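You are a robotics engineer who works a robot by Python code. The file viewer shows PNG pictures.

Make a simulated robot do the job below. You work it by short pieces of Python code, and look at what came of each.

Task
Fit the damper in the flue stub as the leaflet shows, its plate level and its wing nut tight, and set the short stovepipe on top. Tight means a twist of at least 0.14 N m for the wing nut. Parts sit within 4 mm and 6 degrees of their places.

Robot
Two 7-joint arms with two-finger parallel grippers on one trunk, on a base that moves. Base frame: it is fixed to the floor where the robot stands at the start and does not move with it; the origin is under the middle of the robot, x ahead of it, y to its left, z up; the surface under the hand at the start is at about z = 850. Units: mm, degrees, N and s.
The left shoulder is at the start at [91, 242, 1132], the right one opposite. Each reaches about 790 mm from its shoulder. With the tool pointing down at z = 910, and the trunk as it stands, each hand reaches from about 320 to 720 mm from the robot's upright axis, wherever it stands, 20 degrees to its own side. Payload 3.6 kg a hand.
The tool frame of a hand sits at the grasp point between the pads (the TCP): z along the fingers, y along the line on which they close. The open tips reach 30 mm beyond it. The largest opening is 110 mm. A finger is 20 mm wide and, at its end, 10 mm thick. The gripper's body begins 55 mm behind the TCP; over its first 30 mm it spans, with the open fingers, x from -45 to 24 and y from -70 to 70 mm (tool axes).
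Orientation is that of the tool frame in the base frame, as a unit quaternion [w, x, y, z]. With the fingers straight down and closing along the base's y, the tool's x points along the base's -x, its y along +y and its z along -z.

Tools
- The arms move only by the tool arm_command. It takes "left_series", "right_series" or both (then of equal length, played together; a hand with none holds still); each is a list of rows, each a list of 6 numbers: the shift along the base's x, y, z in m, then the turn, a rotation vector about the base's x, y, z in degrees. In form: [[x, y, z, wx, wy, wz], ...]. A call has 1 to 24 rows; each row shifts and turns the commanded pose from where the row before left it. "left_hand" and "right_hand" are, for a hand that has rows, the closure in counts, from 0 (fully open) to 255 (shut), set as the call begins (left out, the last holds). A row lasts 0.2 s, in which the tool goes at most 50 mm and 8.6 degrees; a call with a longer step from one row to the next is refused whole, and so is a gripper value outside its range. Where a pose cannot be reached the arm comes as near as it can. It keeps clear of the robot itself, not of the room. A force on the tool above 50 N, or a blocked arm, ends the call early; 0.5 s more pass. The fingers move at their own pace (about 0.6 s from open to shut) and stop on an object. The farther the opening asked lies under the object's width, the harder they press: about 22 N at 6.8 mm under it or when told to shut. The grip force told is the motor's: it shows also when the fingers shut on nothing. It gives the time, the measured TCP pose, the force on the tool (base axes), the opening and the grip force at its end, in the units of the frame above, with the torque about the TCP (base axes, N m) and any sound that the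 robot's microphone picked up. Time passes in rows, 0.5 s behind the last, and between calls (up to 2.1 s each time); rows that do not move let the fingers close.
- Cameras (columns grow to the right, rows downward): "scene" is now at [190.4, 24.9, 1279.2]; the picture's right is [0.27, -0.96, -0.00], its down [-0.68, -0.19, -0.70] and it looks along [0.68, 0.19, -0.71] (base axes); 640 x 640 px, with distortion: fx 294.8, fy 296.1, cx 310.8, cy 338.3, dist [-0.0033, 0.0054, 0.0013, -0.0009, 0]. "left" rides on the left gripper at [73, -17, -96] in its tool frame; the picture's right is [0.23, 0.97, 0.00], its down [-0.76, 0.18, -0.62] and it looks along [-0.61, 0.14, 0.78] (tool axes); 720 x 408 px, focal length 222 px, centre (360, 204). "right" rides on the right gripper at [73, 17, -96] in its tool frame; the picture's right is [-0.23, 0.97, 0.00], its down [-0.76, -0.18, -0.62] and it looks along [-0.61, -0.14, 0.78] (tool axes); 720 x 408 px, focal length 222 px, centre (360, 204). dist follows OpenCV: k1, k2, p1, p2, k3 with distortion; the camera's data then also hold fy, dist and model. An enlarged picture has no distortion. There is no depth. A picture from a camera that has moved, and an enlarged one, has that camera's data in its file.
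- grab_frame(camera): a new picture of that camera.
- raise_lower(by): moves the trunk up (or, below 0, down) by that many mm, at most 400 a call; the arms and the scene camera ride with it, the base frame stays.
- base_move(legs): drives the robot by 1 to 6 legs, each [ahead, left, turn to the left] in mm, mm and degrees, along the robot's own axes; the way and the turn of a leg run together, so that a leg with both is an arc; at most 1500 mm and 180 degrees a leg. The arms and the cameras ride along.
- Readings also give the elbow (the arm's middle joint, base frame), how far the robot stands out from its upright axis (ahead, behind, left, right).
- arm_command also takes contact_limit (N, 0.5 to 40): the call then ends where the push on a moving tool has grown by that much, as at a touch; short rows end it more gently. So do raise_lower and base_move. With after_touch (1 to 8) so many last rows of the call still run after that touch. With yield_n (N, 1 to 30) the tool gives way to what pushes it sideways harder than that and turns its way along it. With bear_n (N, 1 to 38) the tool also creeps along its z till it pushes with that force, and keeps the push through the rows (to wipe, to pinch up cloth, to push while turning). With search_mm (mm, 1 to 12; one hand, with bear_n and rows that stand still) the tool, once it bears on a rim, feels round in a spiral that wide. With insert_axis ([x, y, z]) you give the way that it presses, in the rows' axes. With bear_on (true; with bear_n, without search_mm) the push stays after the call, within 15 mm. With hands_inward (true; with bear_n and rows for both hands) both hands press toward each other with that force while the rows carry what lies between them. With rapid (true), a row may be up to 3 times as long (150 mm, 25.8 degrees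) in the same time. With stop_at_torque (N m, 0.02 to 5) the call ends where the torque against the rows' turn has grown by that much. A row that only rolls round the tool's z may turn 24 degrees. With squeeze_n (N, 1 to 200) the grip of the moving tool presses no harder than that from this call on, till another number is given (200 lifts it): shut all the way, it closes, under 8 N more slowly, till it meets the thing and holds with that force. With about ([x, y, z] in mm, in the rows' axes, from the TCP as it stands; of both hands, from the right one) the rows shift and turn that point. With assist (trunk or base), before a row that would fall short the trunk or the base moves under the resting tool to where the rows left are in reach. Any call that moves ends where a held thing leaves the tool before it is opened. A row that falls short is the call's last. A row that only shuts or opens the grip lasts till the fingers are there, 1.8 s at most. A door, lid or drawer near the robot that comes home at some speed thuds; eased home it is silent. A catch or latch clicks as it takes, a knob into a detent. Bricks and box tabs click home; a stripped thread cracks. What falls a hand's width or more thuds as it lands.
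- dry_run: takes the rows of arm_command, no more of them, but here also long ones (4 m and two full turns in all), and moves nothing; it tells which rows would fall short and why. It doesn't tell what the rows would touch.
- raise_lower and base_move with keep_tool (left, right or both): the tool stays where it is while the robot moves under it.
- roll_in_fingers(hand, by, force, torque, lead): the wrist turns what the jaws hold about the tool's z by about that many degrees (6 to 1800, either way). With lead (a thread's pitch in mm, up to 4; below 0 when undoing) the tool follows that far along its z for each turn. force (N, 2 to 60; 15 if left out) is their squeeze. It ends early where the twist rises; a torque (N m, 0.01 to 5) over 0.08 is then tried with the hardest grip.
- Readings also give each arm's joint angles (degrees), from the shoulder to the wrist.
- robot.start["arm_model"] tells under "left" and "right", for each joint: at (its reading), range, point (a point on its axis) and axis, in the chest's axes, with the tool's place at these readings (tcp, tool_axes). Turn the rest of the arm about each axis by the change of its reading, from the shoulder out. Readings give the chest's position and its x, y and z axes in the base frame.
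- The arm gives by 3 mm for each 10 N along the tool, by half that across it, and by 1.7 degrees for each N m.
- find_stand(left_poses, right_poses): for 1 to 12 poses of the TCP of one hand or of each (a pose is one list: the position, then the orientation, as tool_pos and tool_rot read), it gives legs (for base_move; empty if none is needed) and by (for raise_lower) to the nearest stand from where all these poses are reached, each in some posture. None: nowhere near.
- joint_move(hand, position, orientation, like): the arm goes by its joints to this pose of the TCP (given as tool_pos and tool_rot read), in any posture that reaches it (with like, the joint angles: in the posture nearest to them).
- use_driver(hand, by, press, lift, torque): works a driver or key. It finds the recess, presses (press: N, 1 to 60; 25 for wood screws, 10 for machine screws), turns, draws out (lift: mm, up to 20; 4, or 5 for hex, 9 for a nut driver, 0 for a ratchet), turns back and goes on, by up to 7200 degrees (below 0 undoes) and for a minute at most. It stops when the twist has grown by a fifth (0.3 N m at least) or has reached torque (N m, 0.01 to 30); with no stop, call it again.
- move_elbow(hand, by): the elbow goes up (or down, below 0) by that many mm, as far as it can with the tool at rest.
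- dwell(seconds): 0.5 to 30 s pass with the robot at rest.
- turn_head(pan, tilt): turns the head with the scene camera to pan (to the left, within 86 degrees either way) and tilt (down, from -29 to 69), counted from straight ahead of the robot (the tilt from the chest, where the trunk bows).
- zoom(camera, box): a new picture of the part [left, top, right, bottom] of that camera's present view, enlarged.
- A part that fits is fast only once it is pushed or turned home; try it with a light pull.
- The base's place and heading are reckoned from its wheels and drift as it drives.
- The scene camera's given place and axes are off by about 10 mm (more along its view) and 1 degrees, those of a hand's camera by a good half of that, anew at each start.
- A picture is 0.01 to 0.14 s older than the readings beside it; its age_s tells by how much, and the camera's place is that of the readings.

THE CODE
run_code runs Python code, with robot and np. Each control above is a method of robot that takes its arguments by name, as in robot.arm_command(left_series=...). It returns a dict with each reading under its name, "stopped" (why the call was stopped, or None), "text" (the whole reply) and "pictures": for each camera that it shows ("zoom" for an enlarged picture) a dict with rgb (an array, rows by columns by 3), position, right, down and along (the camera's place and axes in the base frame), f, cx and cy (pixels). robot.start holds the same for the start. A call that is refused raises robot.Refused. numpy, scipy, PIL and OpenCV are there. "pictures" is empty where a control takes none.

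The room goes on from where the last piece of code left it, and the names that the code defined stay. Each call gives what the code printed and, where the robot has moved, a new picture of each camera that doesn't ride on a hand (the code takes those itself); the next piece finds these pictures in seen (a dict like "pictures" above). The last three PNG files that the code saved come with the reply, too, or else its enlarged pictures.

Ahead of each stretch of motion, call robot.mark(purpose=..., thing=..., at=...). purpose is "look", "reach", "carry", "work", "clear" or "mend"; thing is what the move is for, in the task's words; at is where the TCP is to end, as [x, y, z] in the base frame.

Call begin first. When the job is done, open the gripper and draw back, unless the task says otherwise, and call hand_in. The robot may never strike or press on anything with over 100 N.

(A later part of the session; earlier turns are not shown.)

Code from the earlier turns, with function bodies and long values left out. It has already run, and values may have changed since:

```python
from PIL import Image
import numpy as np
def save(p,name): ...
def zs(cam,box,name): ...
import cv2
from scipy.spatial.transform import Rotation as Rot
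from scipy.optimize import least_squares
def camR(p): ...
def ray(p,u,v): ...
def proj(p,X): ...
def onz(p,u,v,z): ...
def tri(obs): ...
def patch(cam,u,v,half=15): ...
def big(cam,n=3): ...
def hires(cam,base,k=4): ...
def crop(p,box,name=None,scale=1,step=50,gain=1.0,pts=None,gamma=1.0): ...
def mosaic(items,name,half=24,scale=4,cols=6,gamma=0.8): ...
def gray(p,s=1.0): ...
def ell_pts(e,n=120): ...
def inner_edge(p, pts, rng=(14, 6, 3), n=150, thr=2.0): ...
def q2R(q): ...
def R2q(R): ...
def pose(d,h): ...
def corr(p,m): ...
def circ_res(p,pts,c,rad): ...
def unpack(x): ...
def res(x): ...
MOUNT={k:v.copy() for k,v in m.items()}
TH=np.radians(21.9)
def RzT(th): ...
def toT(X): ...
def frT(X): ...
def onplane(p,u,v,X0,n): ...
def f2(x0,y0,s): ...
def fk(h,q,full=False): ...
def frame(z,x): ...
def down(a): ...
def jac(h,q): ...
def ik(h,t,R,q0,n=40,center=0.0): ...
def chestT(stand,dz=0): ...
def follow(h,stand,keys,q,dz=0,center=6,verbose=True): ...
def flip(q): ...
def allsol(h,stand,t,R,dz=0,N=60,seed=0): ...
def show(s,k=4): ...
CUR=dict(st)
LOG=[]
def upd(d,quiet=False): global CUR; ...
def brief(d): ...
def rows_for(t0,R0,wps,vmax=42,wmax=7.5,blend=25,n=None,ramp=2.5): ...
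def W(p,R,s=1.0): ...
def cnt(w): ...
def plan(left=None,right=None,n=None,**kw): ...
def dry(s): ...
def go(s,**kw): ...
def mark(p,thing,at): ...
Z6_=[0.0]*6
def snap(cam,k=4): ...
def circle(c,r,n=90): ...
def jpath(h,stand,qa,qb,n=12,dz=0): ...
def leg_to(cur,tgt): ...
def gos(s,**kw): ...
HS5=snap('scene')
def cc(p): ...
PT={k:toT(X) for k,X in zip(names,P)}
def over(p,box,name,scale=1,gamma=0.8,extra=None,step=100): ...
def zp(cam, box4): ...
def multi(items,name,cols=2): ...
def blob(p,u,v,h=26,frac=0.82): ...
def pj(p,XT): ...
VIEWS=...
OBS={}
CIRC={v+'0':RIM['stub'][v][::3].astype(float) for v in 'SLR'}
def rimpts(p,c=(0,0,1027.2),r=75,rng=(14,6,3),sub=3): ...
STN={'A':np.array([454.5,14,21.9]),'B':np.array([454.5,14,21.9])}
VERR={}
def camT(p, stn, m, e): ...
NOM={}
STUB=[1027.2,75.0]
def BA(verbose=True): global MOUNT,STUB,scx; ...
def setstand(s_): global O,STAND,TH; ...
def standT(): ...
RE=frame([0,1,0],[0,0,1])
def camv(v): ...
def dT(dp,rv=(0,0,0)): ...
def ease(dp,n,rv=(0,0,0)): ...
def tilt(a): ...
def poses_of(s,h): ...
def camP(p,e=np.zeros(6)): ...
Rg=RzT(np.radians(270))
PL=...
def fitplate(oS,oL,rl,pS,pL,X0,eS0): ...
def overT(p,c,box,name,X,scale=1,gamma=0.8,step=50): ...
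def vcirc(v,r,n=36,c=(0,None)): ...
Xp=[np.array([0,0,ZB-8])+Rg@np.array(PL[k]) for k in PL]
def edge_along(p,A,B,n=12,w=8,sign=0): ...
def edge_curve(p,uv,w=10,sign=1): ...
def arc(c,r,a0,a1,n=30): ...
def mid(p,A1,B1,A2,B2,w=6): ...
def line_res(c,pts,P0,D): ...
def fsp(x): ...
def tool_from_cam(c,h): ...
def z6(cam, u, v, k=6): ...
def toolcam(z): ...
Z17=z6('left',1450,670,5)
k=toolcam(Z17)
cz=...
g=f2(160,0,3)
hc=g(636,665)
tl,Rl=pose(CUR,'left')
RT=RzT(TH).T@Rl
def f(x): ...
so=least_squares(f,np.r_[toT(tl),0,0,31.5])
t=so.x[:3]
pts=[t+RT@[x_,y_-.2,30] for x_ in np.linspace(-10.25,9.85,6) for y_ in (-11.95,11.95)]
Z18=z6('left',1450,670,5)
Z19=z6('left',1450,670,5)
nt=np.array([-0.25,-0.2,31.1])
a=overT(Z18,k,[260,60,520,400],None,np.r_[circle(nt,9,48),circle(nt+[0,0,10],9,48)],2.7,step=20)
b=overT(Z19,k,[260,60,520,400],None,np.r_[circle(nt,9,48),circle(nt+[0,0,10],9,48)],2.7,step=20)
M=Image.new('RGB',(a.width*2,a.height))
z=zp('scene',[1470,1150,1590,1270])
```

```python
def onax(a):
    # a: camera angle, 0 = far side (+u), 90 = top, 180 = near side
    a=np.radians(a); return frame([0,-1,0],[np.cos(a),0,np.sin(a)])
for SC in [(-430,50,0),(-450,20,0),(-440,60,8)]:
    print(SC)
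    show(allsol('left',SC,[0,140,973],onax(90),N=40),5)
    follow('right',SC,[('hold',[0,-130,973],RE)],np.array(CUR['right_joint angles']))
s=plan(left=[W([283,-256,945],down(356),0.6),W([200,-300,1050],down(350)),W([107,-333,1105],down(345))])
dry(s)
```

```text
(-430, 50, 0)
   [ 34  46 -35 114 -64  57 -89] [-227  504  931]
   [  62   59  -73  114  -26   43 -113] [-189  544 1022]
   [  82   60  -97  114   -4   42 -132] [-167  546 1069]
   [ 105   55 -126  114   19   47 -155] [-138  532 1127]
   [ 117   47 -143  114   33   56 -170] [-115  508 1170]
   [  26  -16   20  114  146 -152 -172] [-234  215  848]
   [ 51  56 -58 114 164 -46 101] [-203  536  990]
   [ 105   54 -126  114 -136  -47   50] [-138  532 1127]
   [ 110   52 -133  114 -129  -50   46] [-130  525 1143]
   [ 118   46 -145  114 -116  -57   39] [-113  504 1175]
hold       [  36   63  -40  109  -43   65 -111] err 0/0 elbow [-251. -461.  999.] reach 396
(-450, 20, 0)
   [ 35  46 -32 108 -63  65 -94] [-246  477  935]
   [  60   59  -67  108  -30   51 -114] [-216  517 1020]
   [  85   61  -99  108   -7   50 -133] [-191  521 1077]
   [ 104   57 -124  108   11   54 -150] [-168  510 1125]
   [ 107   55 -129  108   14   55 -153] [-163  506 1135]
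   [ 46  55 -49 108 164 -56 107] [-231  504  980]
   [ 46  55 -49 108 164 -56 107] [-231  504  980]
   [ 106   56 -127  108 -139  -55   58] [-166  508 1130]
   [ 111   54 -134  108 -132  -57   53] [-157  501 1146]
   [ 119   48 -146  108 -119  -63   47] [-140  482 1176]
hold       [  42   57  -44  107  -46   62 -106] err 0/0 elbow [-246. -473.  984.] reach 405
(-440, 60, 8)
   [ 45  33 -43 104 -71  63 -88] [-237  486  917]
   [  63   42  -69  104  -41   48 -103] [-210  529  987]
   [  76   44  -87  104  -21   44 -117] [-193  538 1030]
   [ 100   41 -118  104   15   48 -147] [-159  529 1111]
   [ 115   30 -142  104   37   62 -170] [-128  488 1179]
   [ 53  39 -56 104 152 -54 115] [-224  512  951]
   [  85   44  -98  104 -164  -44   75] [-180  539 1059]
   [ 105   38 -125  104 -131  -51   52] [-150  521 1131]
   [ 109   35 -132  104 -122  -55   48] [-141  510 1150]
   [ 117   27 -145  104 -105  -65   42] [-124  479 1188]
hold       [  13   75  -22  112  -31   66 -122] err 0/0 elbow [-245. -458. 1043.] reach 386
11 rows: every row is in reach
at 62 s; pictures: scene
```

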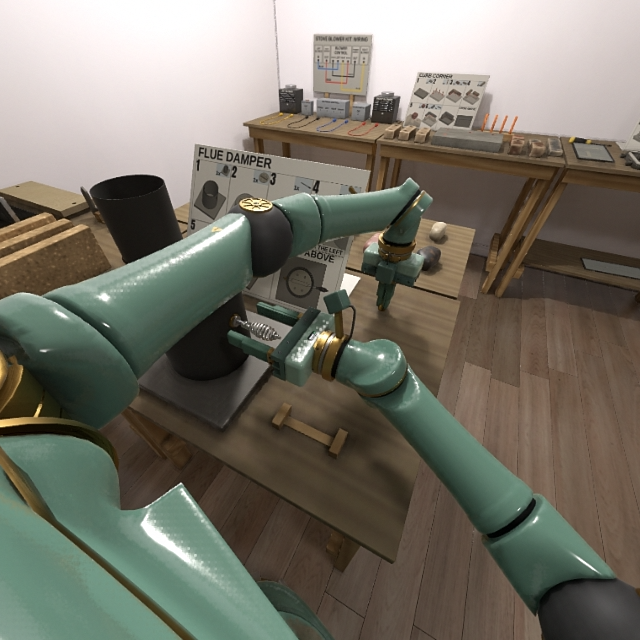

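```python
mark('carry','wing nut',frT([107,-333,1105]))
d=gos(s)
Z20=z6('left',1450,670,5)
print('nut shift px',cv2.phaseCorrelate(gray({'rgb':Z19['rgb'][60:200,365:440]}),gray({'rgb':Z20['rgb'][60:200,365:440]})))
a=overT(Z20,k,[260,60,520,300],'a.png',np.r_[circle(nt,9,48),circle(nt+[0,0,10],9,48)],2.7,step=20)
SC=(-432,40,0); lg=leg_to(standT(),SC); print(standT(),lg)
```

```text
t 65.0 stop None
 l T[ 107.8 -332.6 1105.3] z[ 0.01  0.   -1.  ] x[ 0.97 -0.26  0.01] F[ 0.2 -0.1 -1.1] M[-0.02  0.01  0.01] w3.3 g21.9 q[ 123   31  -90   89 -116  125   16]
 r T[  -0.3 -129.2  979.3] z[0. 1. 0.] x[ 0.01 -0.    1.  ] F[ 0.2  0.9 -0.4] M[0.04 0.02 0.  ] w64.1 g0.0 q[ 64 -14 -75  72 -66  33 -81] ["left joints allow a turn about the tool's z of: [190.0, -180.0]"]
nut shift px ((-0.5113990246816513, 0.2692857185385975), 0.367566374319571)
(np.float64(-434.43479876378575), np.float64(-341.403430880473), np.float64(-14.933523058689378)) [-47.28333272799136, 379.5591351157518, 14.933523058689378]
at 65 s; pictures: scene, a.png
```

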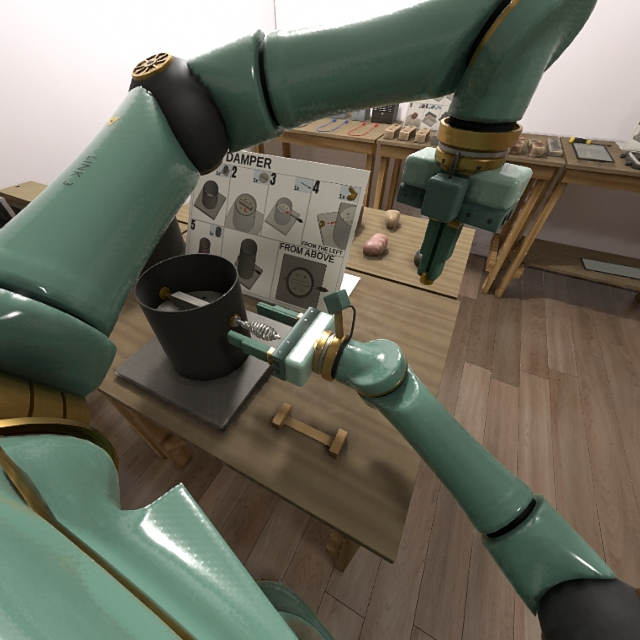

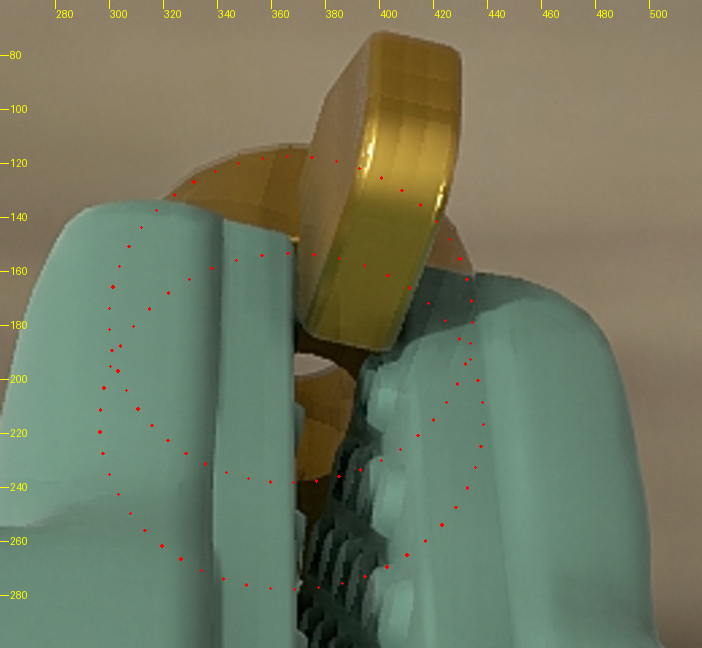

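```python
mark('carry','wing nut',frT([90,190,1105]))
d=upd(robot.base_move(legs=[lg],keep_tool='right')); print(standT(),d['chest position'],d['chest axes'])
d=upd(robot.turn_head(pan=8,tilt=48))
STN['C']=STN['B'].copy(); setstand('C')
HS21=snap('scene'); HL21=snap('left'); HR21=snap('right')
for k_ in ('h1','h2','h3','h4','nTL','nTR','nBL','nBR','fTL','fBL','tip','hend','nut','wo','wi'): pass
PTS=[PT[k_] for k_ in ('arrow5','x','lfBL','bRin','bLin','bLout','bRout')]
XX=np.r_[PTS,circle([0,0,STUB[0]],STUB[1],60),Xp]
overT(HS21,camP(HS21),[300,600,2400,2100],'a.png',XX,0.7,step=200)
overT(HL21,camP(HL21),[0,0,2880,1300],'b.png',XX,0.5,step=200)
overT(HR21,camP(HR21),[700,0,2300,1100],'c.png',np.r_[XX,vcirc(-79.3,11)],0.8,step=200)
```

```text
t 73.5 stop None
 l T[  86.9  191.7 1104.4] z[ 0.01  0.01 -1.  ] x[1.   0.01 0.01] F[-0.1  0.7 -0.6] M[ 0.03 -0.01 -0.03] w3.3 g22.2 q[ 122   31  -90   89 -116  125   16]
 r T[   0.2 -128.   979.1] z[-0.01  1.    0.  ] x[-0. -0.  1.] F[-0.9  1.1 -0.1] M[ 0.01 -0.01  0.03] w64.1 g0.1 q[  38   62  -41  110  -43   62 -108] 
(np.float64(-429.9055656741131), np.float64(36.34715621055908), np.float64(0.4664769413106207)) [109.1, -84.5, 1134.9] [[0.9067, 0.3724, -0.198], [-0.3799, 0.925, -0.0001], [0.1831, 0.0753, 0.9802]]
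t 74.9 stop None
 l T[  87.1  191.6 1104.3] z[ 0.01  0.01 -1.  ] x[1.   0.01 0.01] F[ 0.1 -0.3 -0.5] M[-0.01 -0.01 -0.02] w3.3 g21.7 q[ 122   31  -90   89 -116  125   16]
 r T[   0.3 -128.2  979. ] z[-0.    1.    0.01] x[-0.   -0.01  1.  ] F[ 0.3 -1.  -1.1] M[-0.04 -0.01 -0.04] w64.1 g0.2 q[  38   62  -41  110  -43   62 -108]
at 75 s; pictures: scene, a.png, b.png, c.png
```

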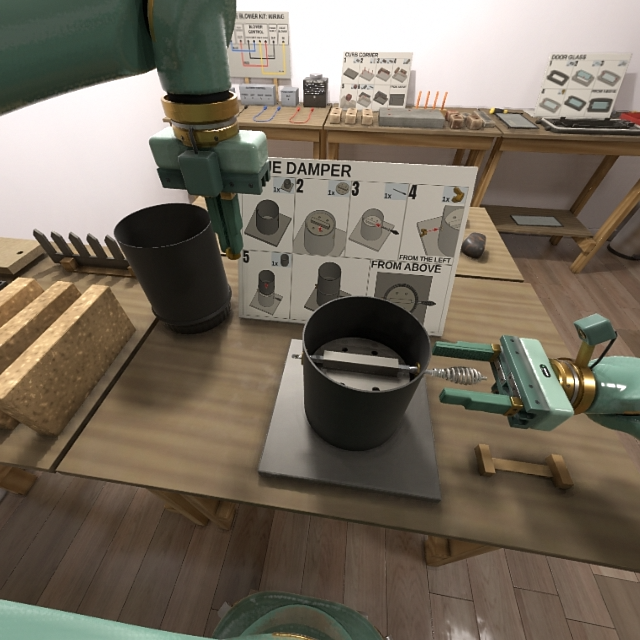

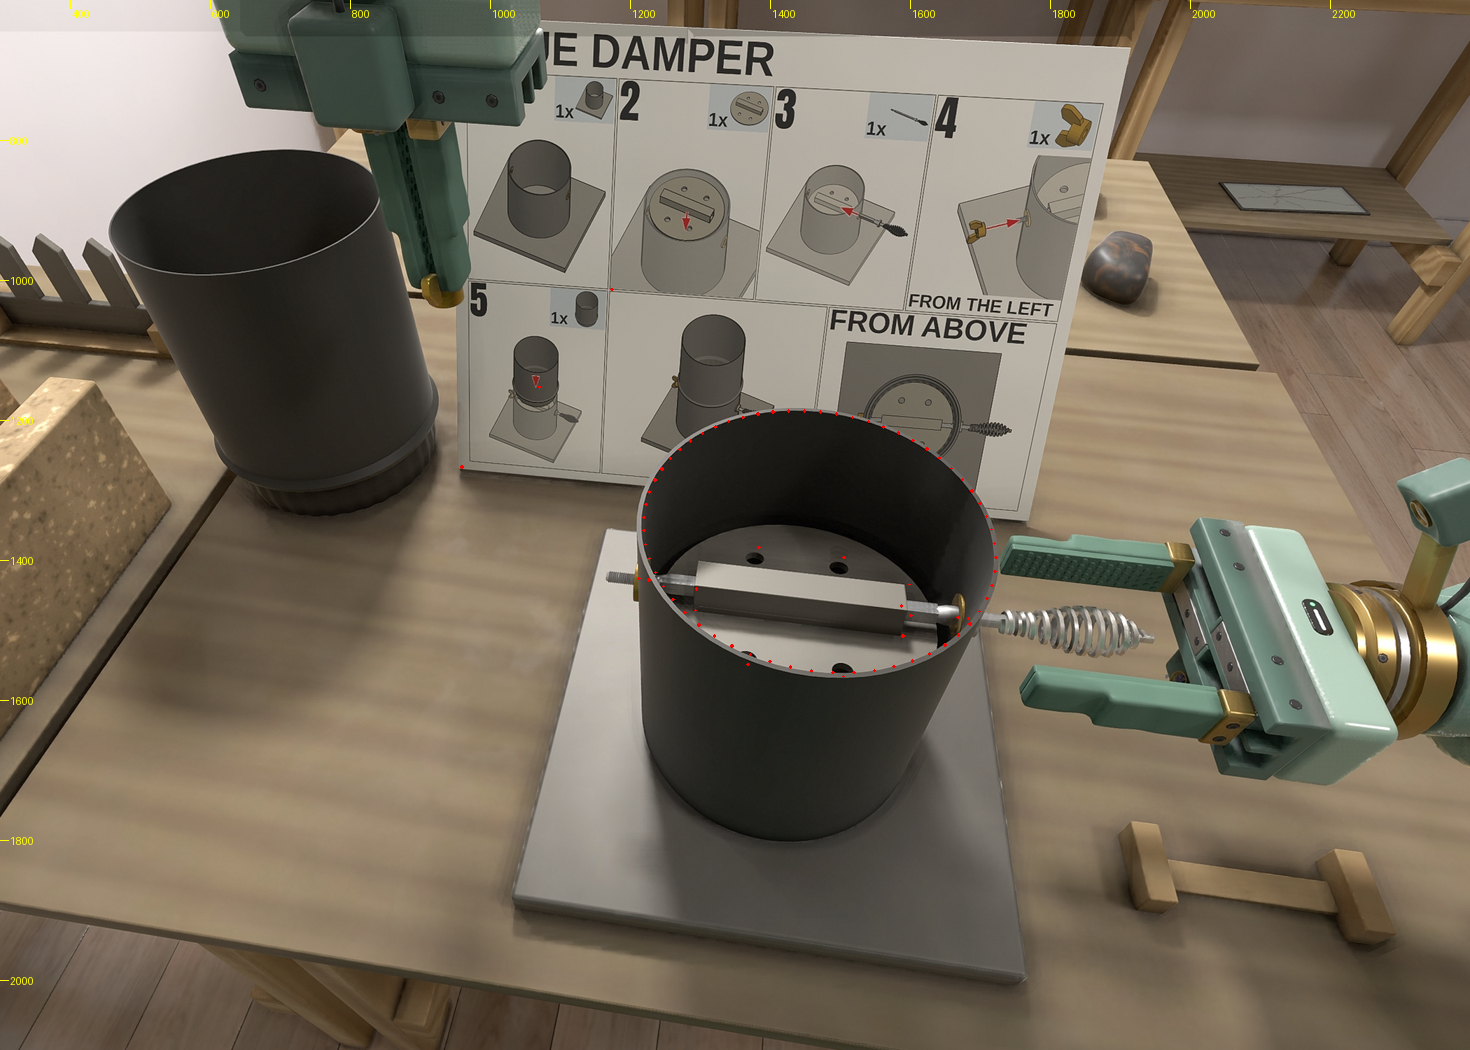

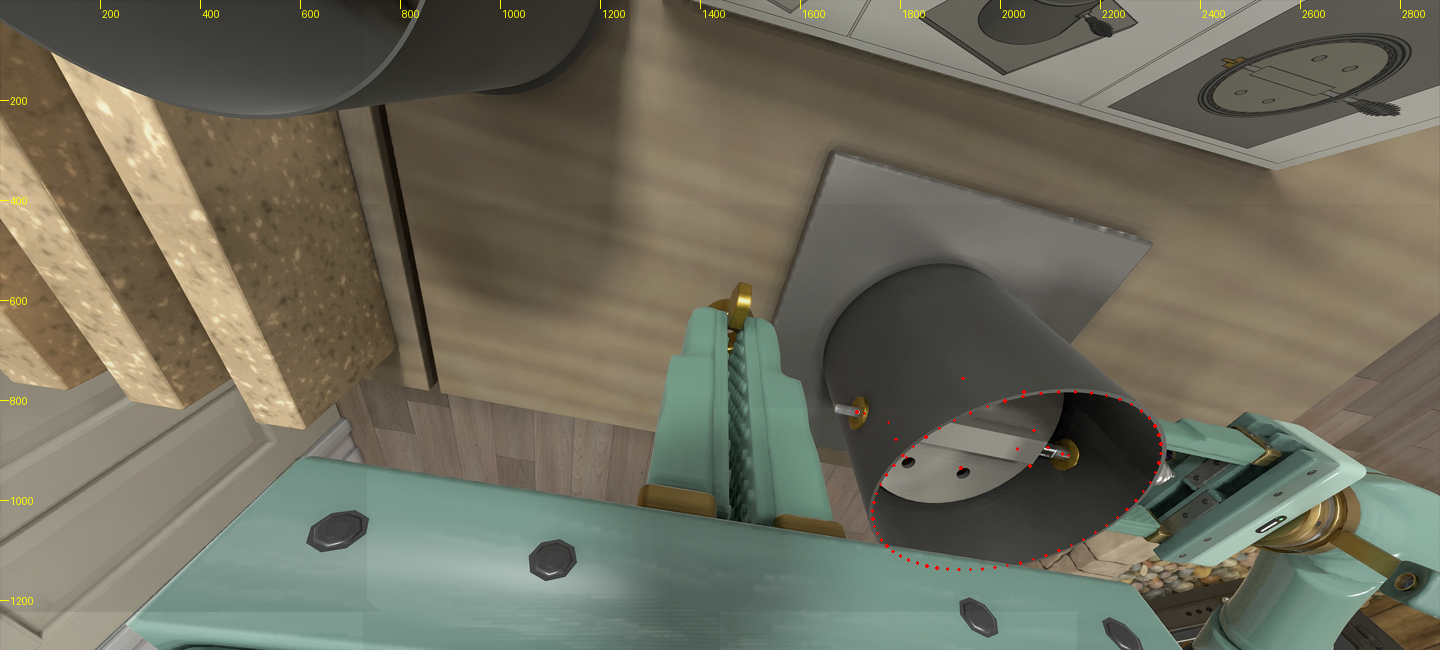

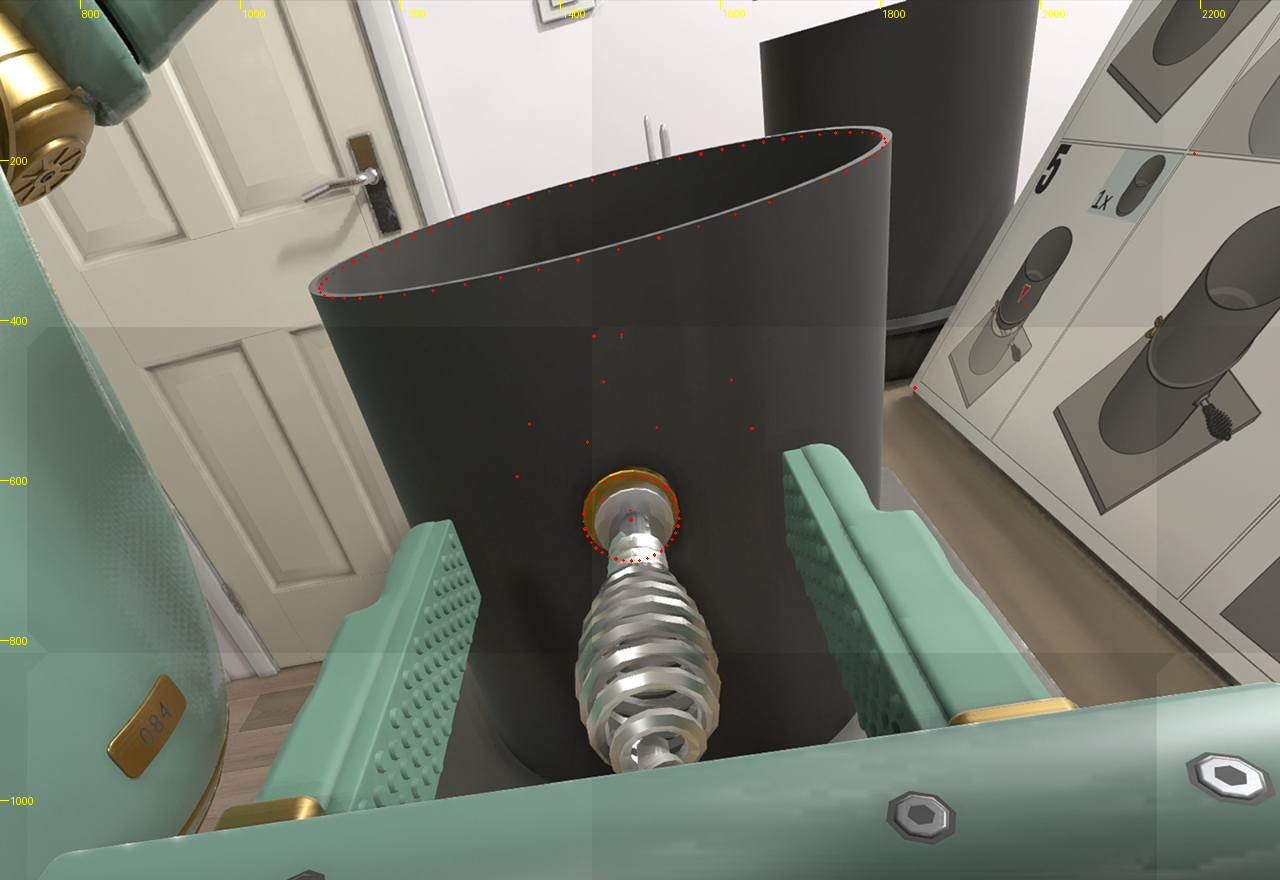

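```python
cS21=camP(HS21); cL21=camP(HL21); cR21=camP(HR21)
it=[]
for nm,p,c in (('S',HS21,cS21),('R',HR21,cR21)):
    for k_ in ('arrow5','x','lfBL'): it.append((nm+k_,p,*np.round(proj(c,PT[k_])[0])))
mosaic(it,'a.png',half=24,scale=5,cols=6)
crop(HS21,[1140,1320,1720,1600],'b.png',2.5,20,gamma=0.7)
crop(HL21,[1640,760,2200,1030],'c.png',2.5,20,gamma=0.7)
```

```text
at 75 s; pictures: a.png, b.png, c.png
```

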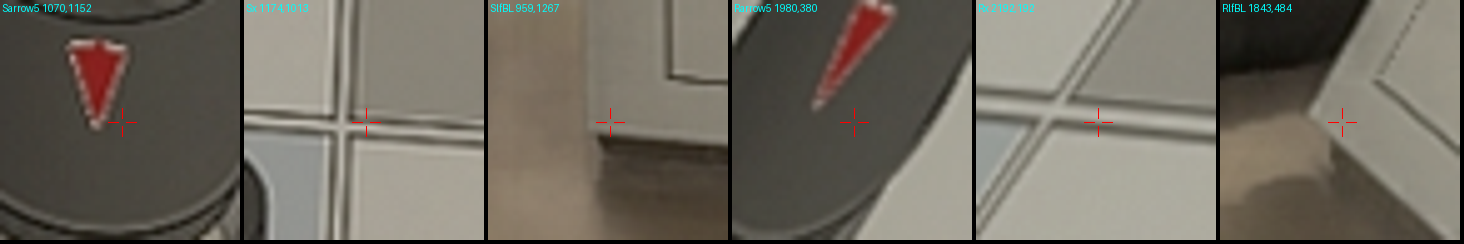

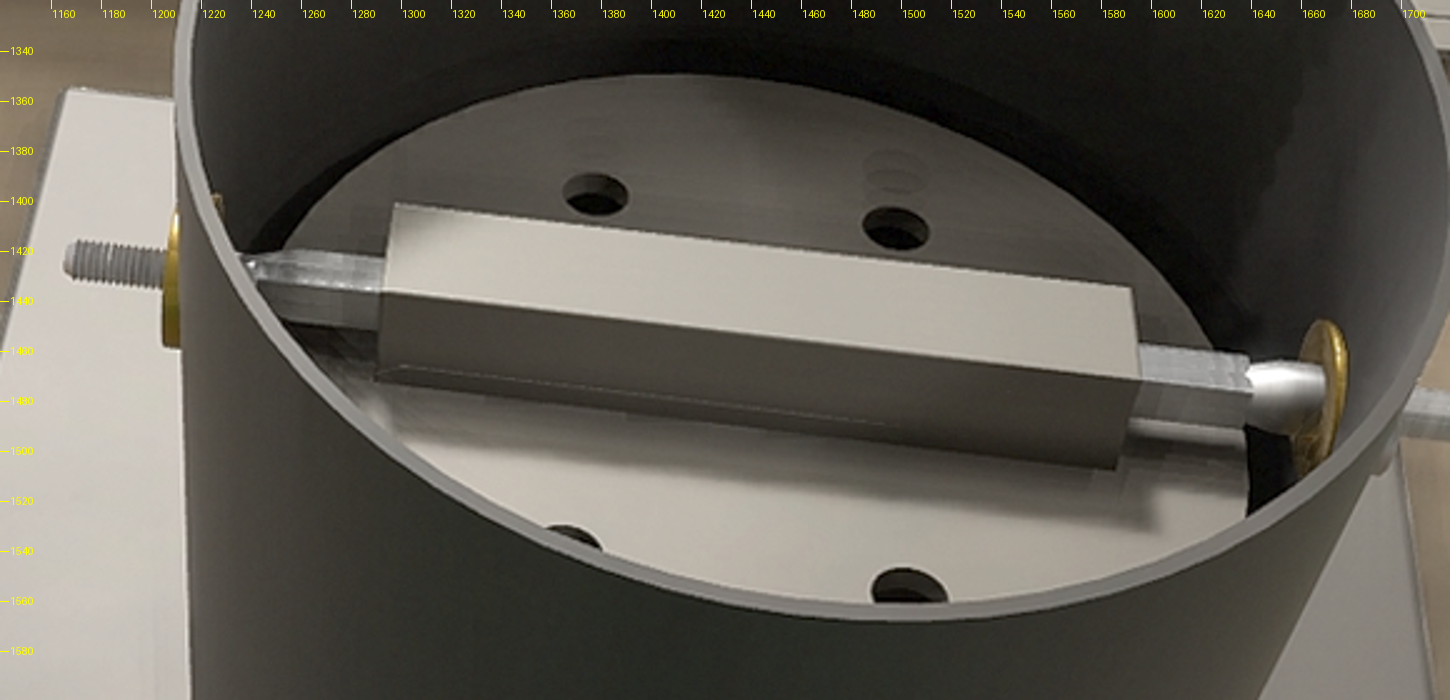

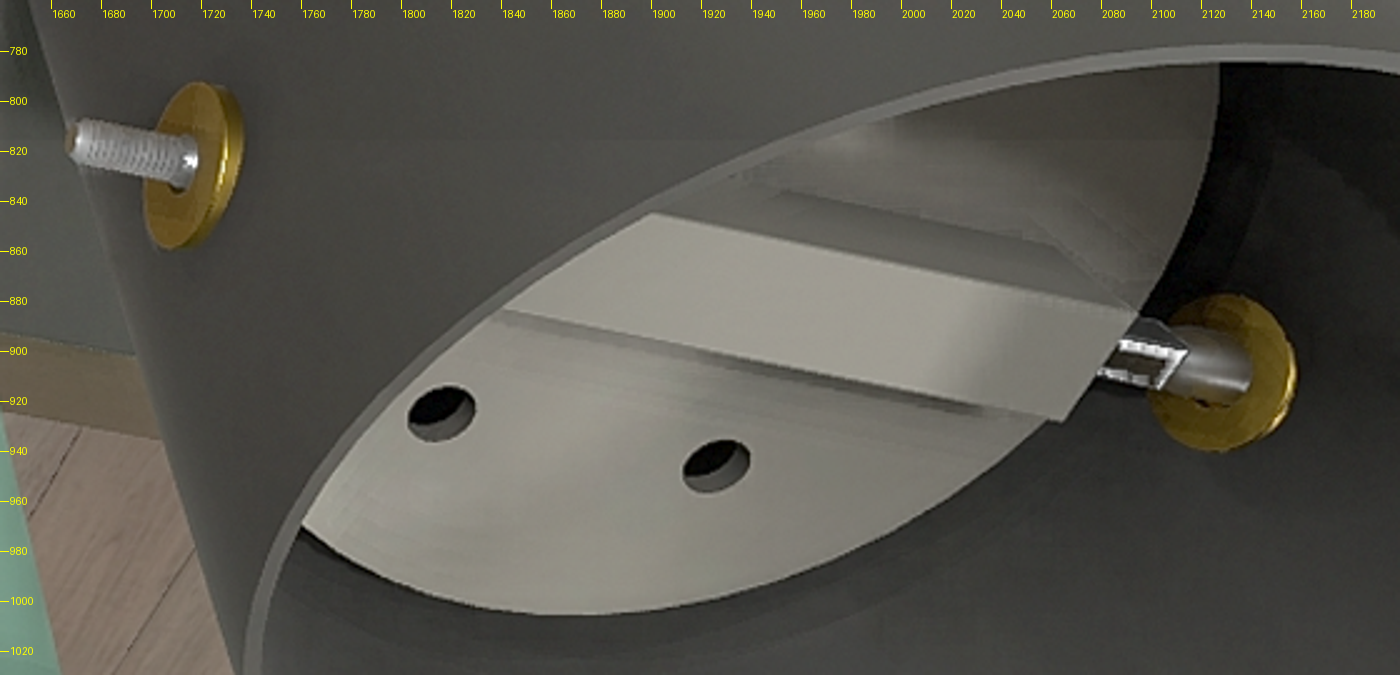

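```python
offs=[(-26,6),(-23,5),(-18,12),(-39,-14),(-46,-11),(-35,-8)]
VIEWS['S21']=(HS21,'C');VIEWS['L21']=(HL21,'C');VIEWS['R21']=(HR21,'C')
for (nm,p,u,v),o in zip(it,offs): OBS[(nm[0]+'21',nm[1:])]=(u+o[0]/5,v+o[1]/5)
gL=f2(1640,760,2.5); gS=f2(1140,1320,2.5)
OBS[('L21','bLout')]=gL(186,165); OBS[('L21','bRin')]=gL(1220,372)
CIRC['S21']=rimpts(HS21,(0,0,STUB[0]),STUB[1]); 
r_=rimpts(HL21,(0,0,STUB[0]),STUB[1]); CIRC['L21']=r_[r_[:,1]<1080]
r_=rimpts(HR21,(0,0,STUB[0]),STUB[1],rng=(10,5,3)); print(len(r_)); CIRC['R21']=r_
BA(); setstand('C'); ZB=PT['bRin'][2]
kL=corr(NOM['left'],MOUNT['L']); kR=corr(NOM['right'],MOUNT['R'])
cS=camv('S21'); cLL=camv('L21')
PL['fTR']=[-50,9,17]
def platefit(obs):
    def f(x):
        R=cv2.Rodrigues(np.radians(x[3:6]))[0]@Rg
        return np.r_[np.concatenate([(proj(c,[x[:3]+R@(np.array(PL[k_])-[0,0,8]) for k_ in o])-np.array(list(o.values()))).ravel() for c,o in obs]),(x[0]-0)/3,(x[2]-ZB)/3,x[3]/2,x[5]/2]
    so=least_squares(f,[0,0,ZB,0,0,0]); print('plate axis point',so.x[:3]-[0,0,ZB],'rot u,v,z',so.x[3:],'rms',np.sqrt((so.fun**2).mean())); return so.x
oS={'h3':gS(596,194),'h4':gS(896,228),'fTR':gS(394,202),'fTL':gS(383,289),'fBL':gS(374,381),'nTR':gS(1133,287),'nTL':gS(1143,379),'nBL':gS(1117,471)}
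oL={'h1':gL(441,413),'h2':gL(716,466),'nTL':gL(1062,423),'nTR':gL(1139,314)}
platefit([(cS,oS),(cLL,oL)])
print('tip',tri([(cS,*gS(63,260)),(cLL,*gL(73,140))]))
pr=inner_edge(HS21,[(459,930),(560,836),(712,814),(842,880),(760,965),(590,992)],rng=(8,4,3))
so=least_squares(lambda x:circ_res(cS,pr.astype(float),x[:3],75.9),[190,345,1051],loss='soft_l1'); print('pipe',so.x); PIPE=so.x
print('brick top',tri([(cS,(300+92/0.7),(600+381/0.7)),(cLL,0,0)])[0] if False else '', onplane(cS,300+92/0.7,600+381/0.7,[0,445,0],np.array([0,1,0])))
brief(CUR); print(tool_from_cam(camv('R21'),'right'))
```

```text
44
rms
0.4773235024147411
{'S': array([ 18.43,  -6.89, -19.42,   0.12,   0.08,   0.31]), 'L': array([-1.72,  0.77,  5.63,  0.22,  0.21,  0.53]), 'R': array([-5.11,  5.1 , -0.35,  0.22,  0.12,  0.79])}
{'A': array([458.52,  12.05,  21.85]), 'B': array([458.29,  15.61,  21.95]), 'C': array([458.01,  15.82,  22.29])}
[np.float64(1027.1597857534473), np.float64(75.3526888911941)]
[ 23.51  46.55  25.52 -65.26 -65.27]
[('S0', 'circ', np.float64(0.05)), ('L0', 'circ', np.float64(0.04)), ('R0', 'circ', np.float64(0.05)), ('L2', 'circ', np.float64(0.03)), ('S5', 'circ', np.float64(0.06)), ('L5', 'circ', np.float64(0.04)), ('R7', 'tip', array([-0.3,  1.6])), ('S21', 'circ', np.float64(0.06)), ('L21', 'circ', np.float64(0.06)), ('R21', 'circ', np.float64(0.26))]
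S0 [-0.04 -0.17 -0.07 -0.01 -0.01 -0.03]
L0 [-0.17  0.3   1.    0.07 -0.05 -0.02]
R0 [ 0.14  0.44 -1.64  0.03  0.    0.  ]
L1 [ 0.21  0.08  0.16 -0.01 -0.03  0.03]
L2 [-0.07 -0.16  1.2  -0.02  0.02 -0.01]
L3 [-0.08 -0.43 -0.1  -0.03  0.01 -0.03]
L4 [ 0.02 -0.05 -0.21 -0.04  0.01  0.03]
S5 [-0.14  0.46  0.3  -0.02  0.01  0.03]
L5 [-0.37 -0.    0.32  0.06 -0.08  0.03]
R5 [ 0.12  0.01 -0.16 -0.05  0.01 -0.02]
L6 [ 0.03 -0.3   0.75 -0.04  0.02 -0.01]
L7 [ 0.26  0.07 -0.66 -0.03  0.    0.04]
R7 [-0.2   0.19  0.05  0.02 -0.01  0.05]
L16 [ 0.3  -0.43 -0.01 -0.03 -0.02  0.02]
S21 [ 0.01 -0.34 -0.15  0.02 -0.01  0.01]
L21 [-0.2   0.12 -0.28  0.08  0.04 -0.04]
R21 [ 0.18  0.21 -0.59 -0.01 -0.03 -0.07]
arrow5 [209.19 189.36 914.2 ]
fBL [ 139.71 -252.47  854.57]
fTL [ 138.8  -251.82  872.03]
h1 [ 100.49 -245.87  854.87]
h2 [  64.53 -271.24  854.85]
h3 [ 141.97 -304.67  854.87]
h4 [ 105.97 -330.11  854.87]
hend [ -59.58 -400.53  873.6 ]
lfBL [174.95 247.14 857.32]
nBL [  57.31 -309.04  854.94]
nBR [  67.65 -324.09  855.01]
nTL [  57.22 -309.57  871.91]
nTR [  67.65 -324.06  871.83]
nut [ 285.56 -254.72  860.76]
tip [ -59.86 -141.1   872.84]
wi [ 294.33 -255.43  869.6 ]
wo [ 303.38 -255.94  871.83]
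x [246.07 140.02 976.32]
bRin [  0.   -74.51 973.06]
bRout [  0.   -79.28 973.06]
bLin [  0.    74.48 973.06]
bLout [  0.    79.27 973.06]
plate axis point [ 0.82  0.41 -1.19] rot u,v,z [-0.1   9.7  -0.28] rms 0.431830212722606
tip (array([ -0.02,  94.76, 972.59]), [0.3, 0.3])
pipe [ 184.26  343.54 1053.36]
brick top  [110.79 445.   966.96]
t 74.9 stop None
 l T[  88.6  190.3 1104.3] z[ 0.01  0.01 -1.  ] x[1.   0.   0.01] F[ 0.1 -0.3 -0.5] M[-0.01 -0.01 -0.02] w3.3 g21.7 q[ 122   31  -90   89 -116  125   16]
 r T[  -0.2 -129.   979. ] z[0.   1.   0.01] x[-0.   -0.01  1.  ] F[ 0.3 -1.  -1.1] M[-0.04 -0.01 -0.04] w64.1 g0.2 q[  38   62  -41  110  -43   62 -108] 
(array([  -1.07, -128.14,  979.77]), array([[-0.,  1.,  0.],
       [-0., -0.,  1.],
       [ 1.,  0.,  0.]]))
at 75 s; pictures: none, as the robot has not moved
```

```python
stC=standT(); print(stC)
c,CR=chestT(stC)
PRE=np.array([0,165,972.6])
qt,e,Pp=ik('left',CR.T@(PRE-c),CR.T@onax(0),[105,54,-126,114,-136,-47,140],40,0); print(qt,e,c+CR@Pp[3])
qn=np.array(CUR['left_joint angles'])
def clear_report(h,qa,qb,n=14):
    for s_ in np.linspace(0,1,n):
        t,R,Pp=fk(h,qa+(qb-qa)*s_,True); t=c+CR@t; R=CR@R
        pts=np.array([[0,0,41],[0,0,0]]+[[x_,y_,z_] for x_ in (-45,24) for y_ in (-62,62) for z_ in (-55,-110)]+[[100,-17,-100],[85,-17,-85],[85,-35,-105],[85,0,-105],[85,-17,-125]])@R.T+t
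        def dc(C_,r,top): 
            dr=np.hypot(pts[:,0]-C_[0],pts[:,1]-C_[1])-r; dz=pts[:,2]-top; return np.hypot(np.maximum(dr,0),np.maximum(dz,0)).min()
        print(np.round(t),'z',np.round(R[:,2],2),'stub %.0f pipe %.0f'%(dc((0,0),78,1027),dc(PIPE,78,1053)),'minz %.0f maxu %.0f'%(pts[:,2].min(),pts[:,0].max()),'wrist',np.round(c+CR@Pp[5]))
clear_report('left',qn,qt)
```

```text
(np.float64(-429.3714561621571), np.float64(38.26567763429576), np.float64(0.11418500978037827))
[ 107.51   58.96 -129.62  112.59 -138.69  -53.63  145.34] 2.04267514665544e-05 [-158.29  536.44 1133.34]
[  92.  189. 1106.] z [ 0.01  0.   -1.  ] stub 138 pipe 103 minz 1065 maxu 191 wrist [  91.  188. 1296.]
[ 130.  199. 1084.] z [ 0.18 -0.   -0.98] stub 130 pipe 74 minz 1043 maxu 209 wrist [  96.  200. 1270.]
[ 163.  206. 1065.] z [ 0.34 -0.03 -0.94] stub 128 pipe 61 minz 1027 maxu 220 wrist [  99.  212. 1244.]
[ 190.  210. 1051.] z [ 0.47 -0.08 -0.88] stub 134 pipe 30 minz 1015 maxu 227 wrist [ 100.  225. 1218.]
[ 209.  209. 1039.] z [ 0.58 -0.16 -0.8 ] stub 140 pipe 15 minz 1006 maxu 233 wrist [  99.  239. 1191.]
[ 220.  204. 1028.] z [ 0.65 -0.25 -0.72] stub 142 pipe 4 minz 999 maxu 247 wrist [  97.  252. 1164.]
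[ 223.  197. 1019.] z [ 0.69 -0.36 -0.63] stub 138 pipe 0 minz 993 maxu 251 wrist [  92.  266. 1138.]
[ 216.  187. 1009.] z [ 0.69 -0.49 -0.54] stub 129 pipe 0 minz 975 maxu 244 wrist [  85.  279. 1112.]
[ 199.  177. 1001.] z [ 0.65 -0.61 -0.45] stub 117 pipe 0 minz 957 maxu 226 wrist [  76.  293. 1086.]
[174. 167. 992.] z [ 0.57 -0.73 -0.36] stub 106 pipe 0 minz 942 maxu 199 wrist [  65.  306. 1061.]
[140. 159. 985.] z [ 0.46 -0.84 -0.27] stub 100 pipe 0 minz 929 maxu 183 wrist [  51.  319. 1037.]
[ 98. 156. 979.] z [ 0.33 -0.93 -0.19] stub 85 pipe 0 minz 920 maxu 161 wrist [  36.  332. 1014.]
[ 51. 157. 975.] z [ 0.17 -0.98 -0.09] stub 53 pipe 6 minz 914 maxu 134 wrist [ 19. 344. 993.]
[ -0. 165. 973.] z [ 0. -1. -0.] stub 46 pipe 35 minz 911 maxu 100 wrist [ -0. 355. 973.]
at 75 s; pictures: none, as the robot has not moved
```

```python
def clear_min(h,qa,qb,n=20):
    out=[]
    for s_ in np.linspace(0,1,n):
        t,R,Pp=fk(h,qa+(qb-qa)*s_,True); t=c+CR@t; R=CR@R
        pts=np.array([[0,0,41],[0,0,0]]+[[x_,y_,z_] for x_ in (-48,-10,24) for y_ in (-62,-30,0,30,62) for z_ in (-55,-110)]+[[50*np.cos(a),50*np.sin(a),z_] for a in np.arange(8)*np.pi/4 for z_ in (-130,-190)]+[[100,-17,-100],[85,-17,-85],[85,-35,-105],[85,0,-105],[85,-17,-125]])@R.T+t
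        def dc(C_,r,top): 
            dr=np.hypot(pts[:,0]-C_[0],pts[:,1]-C_[1])-r; dz=pts[:,2]-top; return np.hypot(np.maximum(dr,0),np.maximum(dz,0)).min()
        lf=((pts-[175,0,857])@np.array([-0.861,0,0.509])).min()
        out.append((dc((0,0),78,1027),dc(PIPE,78,1053),lf))
    return np.round(np.min(out,0))
for tg in [(-30,175,1090),(-60,175,1090),(-40,175,1120),(-70,180,1060),(-100,180,1040)]:
    for a in (0,45,90):
        qt,e,Pp=ik('left',CR.T@(np.array(tg)-c),CR.T@onax(a),[115,54,-130,114,-140,-47,140-a],40,3)
        print(tg,a,np.round(qt),round(e),clear_min('left',qn,qt))
```

```text
(-30, 175, 1090) 0 [ 134.   69. -137.  126. -144.  -48.  162.] 0 [83. 17. 53.]
(-30, 175, 1090) 45 [ 128.   71. -129.  126. -149.  -47.  121.] 0 [85.  7. 51.]
(-30, 175, 1090) 90 [ 127.   71. -128.  126. -150.  -46.   77.] 0 [85. 15. 51.]
(-60, 175, 1090) 0 [ 136.   74. -138.  133. -149.  -44.  164.] 0 [84. 15. 59.]
(-60, 175, 1090) 45 [ 129.   76. -130.  133. -154.  -43.  123.] 0 [85.  4. 57.]
(-60, 175, 1090) 90 [ 128.   76. -129.  133. -154.  -43.   78.] 0 [85. 16. 57.]
(-40, 175, 1120) 0 [ 142.   71. -139.  129. -145.  -47.  168.] 0 [109.  35.  65.]
(-40, 175, 1120) 45 [ 134.   73. -129.  129. -151.  -45.  128.] 0 [112.  31.  63.]
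(-40, 175, 1120) 90 [ 132.   73. -128.  129. -152.  -45.   83.] 0 [112.  45.  63.]
(-70, 180, 1060) 0 [ 129.   76. -137.  133. -152.  -45.  160.] 0 [70.  0. 49.]
(-70, 180, 1060) 45 [ 123.   77. -130.  133. -155.  -44.  118.] 0 [70.  0. 48.]
(-70, 180, 1060) 90 [ 122.   77. -129.  133. -156.  -44.   74.] 0 [70.  0. 47.]
(-100, 180, 1040) 0 [ 122.   81. -135.  138. -158.  -42.  159.] 0 [66.  0. 45.]
(-100, 180, 1040) 45 [ 117.   82. -129.  138. -160.  -42.  115.] 0 [65.  0. 44.]
(-100, 180, 1040) 90 [ 117.   82. -129.  138. -160.  -42.   71.] 0 [65.  0. 44.]
at 75 s; pictures: none, as the robot has not moved
```

```python
def tiltL(a): a=np.radians(a); return frame([0,-np.sin(a),-np.cos(a)],[1,0,0])
keys=[('a',[30,180,1075],tiltL(35)),('b',[0,170,1010],tiltL(70)),('c',[0,160,972.6],onax(0)),('d',[0,125,972.6],onax(0))]
for cen in (0,1):
    q=follow('left',stC,keys,qn,center=cen)
# how did the robot pick the elbow earlier?  replay right-arm moves with the plain least-motion rule
for i in range(1,len(LOG)):
    for h in ('left','right'):
        a,b=LOG[i-1],LOG[i]
        qa,qb=np.array(a[h+'_joint angles']),np.array(b[h+'_joint angles'])
        if np.abs(qa-qb).max()>15 and np.sign(qa[5])==np.sign(qb[5]):
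            ta,Ra=fk(h,qa);tb,Rb=fk(h,qb); q=qa.copy(); rv=Rot.from_matrix(Rb@Ra.T).as_rotvec()
            for s_ in np.linspace(0,1,15)[1:]: q,e,Pp=ik(h,ta+(tb-ta)*s_,Rot.from_rotvec(rv*s_).as_matrix()@Ra,q,6,0)
            print(i,h,'real',np.round(qb),'minnorm',np.round(q),'elbow dz %.0f'%(fk(h,qb,True)[2][3][2]-Pp[3][2]))
s=plan(left=[W(k_[1],k_[2]) for k_ in keys[:3]]); dry(s)
for aa in (90,120,-90):
    rr_=[dT([0,0,0],[0,-aa/6,0])]*6
    print(aa,robot.dry_run(left_series=s['left_series']+rr_)['text'])
```

```text
a          [ 94  51 -62 113 -99  97  34] err 0/0 elbow [-124.  508. 1119.] reach 382
b          [ 55  61 -46 120 -71  60  18] err 0/0 elbow [-208.  544. 1024.] reach 350
c          [ 36  53 -39 113 -53  58  -8] err 0/0 elbow [-234.  520.  961.] reach 381
d          [ 39  49 -43 114 -57  52  -3] err 0/0 elbow [-218.  504.  950.] reach 376
a          [ 95  51 -63 113 -98  97  34] err 0/0 elbow [-124.  508. 1121.] reach 382
b          [ 56  61 -47 120 -70  60  18] err 0/0 elbow [-208.  545. 1027.] reach 350
c          [ 37  54 -40 113 -52  57  -9] err 0/0 elbow [-233.  522.  964.] reach 381
d          [ 40  50 -44 114 -56  52  -3] err 0/0 elbow [-217.  506.  953.] reach 376
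1 left real [ 130.   42.  -99.  134.  143. -100.  120.] minnorm [ 129.   42.  -99.  134.  143. -101.  120.] elbow dz 1
4 left real [ 123.   59. -100.  100.  142. -119.   81.] minnorm [ 123.   59. -100.  100.  142. -119.   81.] elbow dz 1
6 left real [ 169.   49. -135.  114.  164. -106.   81.] minnorm [ 146.   57. -104.  114.  164. -127.  102.] elbow dz 56
10 right real [  49.   37.  -69.   99.  -50.   57. -115.] minnorm [  47.   36.  -65.   99.  -54.   59. -113.] elbow dz 9
15 left real [ 149.   94. -109.  123. -143.  157. -110.] minnorm [ 144.   94. -104.  123. -142.  156. -109.] elbow dz -1
15 right real [ 105.    5. -114.  106.  -91.   25.  -17.] minnorm [ 105.    5. -114.  106.  -92.   26.  -17.] elbow dz 3
17 left real [ 146.  100. -118.  127. -138.  137.  -98.] minnorm [ 149.  101. -120.  127. -139.  138.  -98.] elbow dz 3
17 right real [ 110.   -2. -100.   90.  -76.   44.  -36.] minnorm [ 110.   -2. -100.   90.  -75.   43.  -36.] elbow dz -1
18 right real [108. -22. -98.  68. -75.  46. -37.] minnorm [108. -22. -99.  68. -75.  46. -37.] elbow dz -1
19 right real [ 64.   0. -74.  85. -65.  35. -80.] minnorm [ 64.   0. -74.  85. -65.  35. -80.] elbow dz 0
23 left real [ 102.   23.  -94.   41. -120.  107.   -5.] minnorm [ 110.   21. -118.   41.  -95.   96.   -2.] elbow dz -28
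27 left real [ 123.   31.  -90.   89. -116.  125.   16.] minnorm [ 122.   31.  -90.   89. -117.  126.   15.] elbow dz 1
28 right real [  38.   62.  -41.  110.  -43.   62. -108.] minnorm [  39.   62.  -42.  110.  -42.   62. -109.] elbow dz -2
15 rows: every row is in reach
90 every row is in reach
120 every row is in reach
-90 every row is in reach
at 75 s; pictures: scene
```

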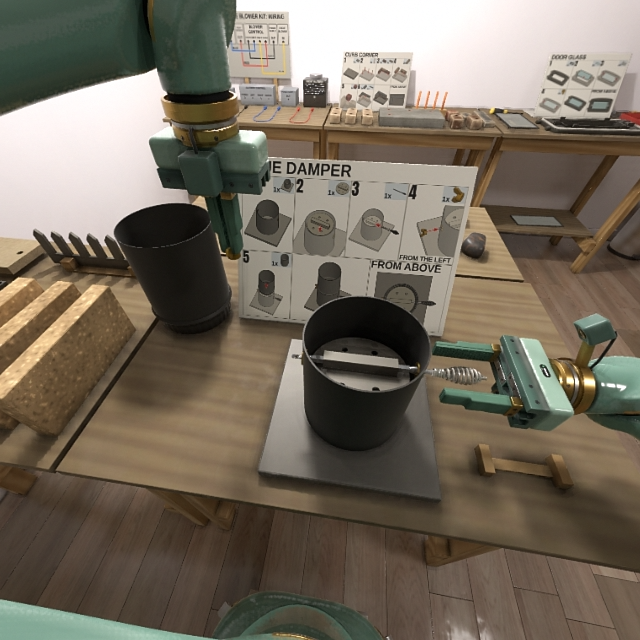

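```python
def forearm_clear(q):
    t,R,Pp=fk('left',q,True); Pw=c+Pp@CR.T; best=1e9
    for A_,B_ in ((Pw[1],Pw[3]),(Pw[3],Pw[5]),(Pw[4],Pw[5])):
        X=A_+np.linspace(0,1,30)[:,None]*(B_-A_); d_=np.linalg.norm(X-np.clip(X,[-118,440,850],[113,700,968]),axis=1); best=min(best,d_.min())
    return best
for q0 in ([85,60,-100,114,-2,45,-42],[95,57,-114,114,8,46,-55],[103,55,-124,114,17,47,-63]):
  for tg in ([0,160,972.6],[-10,170,1000]):
    qt,e,Pp=ik('left',CR.T@(np.array(tg)-c),CR.T@onax(0),q0,40,0)
    qe,e2,P2=ik('left',CR.T@(np.array([0,121,972.6])-c),CR.T@onax(0),qt,40,0)
    print(tg,np.round(qt),'elbow',np.round(c+CR@Pp[3]),'stub,pipe,leaflet',clear_min('left',qn,qt),'forearm axis to brick %.0f %.0f'%(forearm_clear(qt),forearm_clear(qe)),'end',np.round(qe))
qt,e,Pp=ik('left',CR.T@(np.array([0,160,972.6])-c),CR.T@onax(0),[95,57,-114,114,8,46,-55],40,0)
clear_report('left',qn,qt,12)
```

```text
[0, 160, 972.6] [  85.   63. -101.  113.   -5.   48.  -44.] elbow [-183.  547. 1081.] stub,pipe,leaflet [ 30.  12. 115.] forearm axis to brick 42 50 end [  84.   58. -100.  114.   -2.   40.  -43.]
[-10, 170, 1000] [  89.   68. -101.  117.   -6.   48.  -40.] elbow [-198.  558. 1096.] stub,pipe,leaflet [ 42.  16. 135.] forearm axis to brick 60 51 end [  84.   58. -100.  114.   -1.   41.  -44.]
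[0, 160, 972.6] [  97.   62. -116.  113.    5.   50.  -54.] elbow [-169.  543. 1107.] stub,pipe,leaflet [ 32.  15. 115.] forearm axis to brick 51 63 end [  95.   56. -113.  114.   10.   43.  -55.]
[-10, 170, 1000] [ 102.   66. -117.  117.    3.   49.  -49.] elbow [-187.  554. 1121.] stub,pipe,leaflet [ 44.  20. 137.] forearm axis to brick 66 64 end [  95.   56. -114.  114.   11.   43.  -55.]
[0, 160, 972.6] [ 105.   59. -127.  113.   12.   52.  -62.] elbow [-158.  536. 1128.] stub,pipe,leaflet [ 32.  18. 115.] forearm axis to brick 57 73 end [ 103.   54. -123.  114.   19.   45.  -63.]
[-10, 170, 1000] [ 111.   63. -129.  117.   11.   51.  -57.] elbow [-177.  549. 1142.] stub,pipe,leaflet [ 45.  22. 137.] forearm axis to brick 71 74 end [ 103.   54. -124.  114.   19.   45.  -64.]
[  92.  189. 1106.] z [ 0.01  0.   -1.  ] stub 138 pipe 103 minz 1065 maxu 191 wrist [  91.  188. 1296.]
[  74.  185. 1077.] z [-0.12 -0.1  -0.99] stub 116 pipe 80 minz 1037 maxu 187 wrist [  97.  204. 1265.]
[  54.  180. 1053.] z [-0.24 -0.21 -0.95] stub 99 pipe 60 minz 1015 maxu 176 wrist [ 100.  219. 1233.]
[  33.  173. 1035.] z [-0.35 -0.33 -0.88] stub 83 pipe 61 minz 999 maxu 161 wrist [ 100.  235. 1201.]
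[  13.  165. 1022.] z [-0.44 -0.45 -0.77] stub 69 pipe 50 minz 991 maxu 146 wrist [  98.  251. 1170.]
[  -3.  158. 1015.] z [-0.5  -0.57 -0.65] stub 58 pipe 60 minz 988 maxu 133 wrist [  92.  267. 1138.]
[ -15.  151. 1011.] z [-0.52 -0.69 -0.51] stub 50 pipe 70 minz 985 maxu 124 wrist [  84.  282. 1107.]
[ -21.  146. 1009.] z [-0.49 -0.79 -0.36] stub 42 pipe 77 minz 970 maxu 116 wrist [  72.  297. 1077.]
[ -21.  144. 1006.] z [-0.42 -0.88 -0.22] stub 36 pipe 67 minz 955 maxu 113 wrist [  58.  311. 1049.]
[ -16.  145. 1000.] z [-0.3  -0.95 -0.11] stub 32 pipe 55 minz 942 maxu 110 wrist [  41.  325. 1021.]
[ -8. 150. 990.] z [-0.16 -0.99 -0.03] stub 33 pipe 43 minz 928 maxu 107 wrist [ 22. 338. 996.]
[ -0. 160. 973.] z [ 0. -1. -0.] stub 41 pipe 37 minz 911 maxu 100 wrist [ -0. 350. 973.]
at 75 s; pictures: none, as the robot has not moved
```

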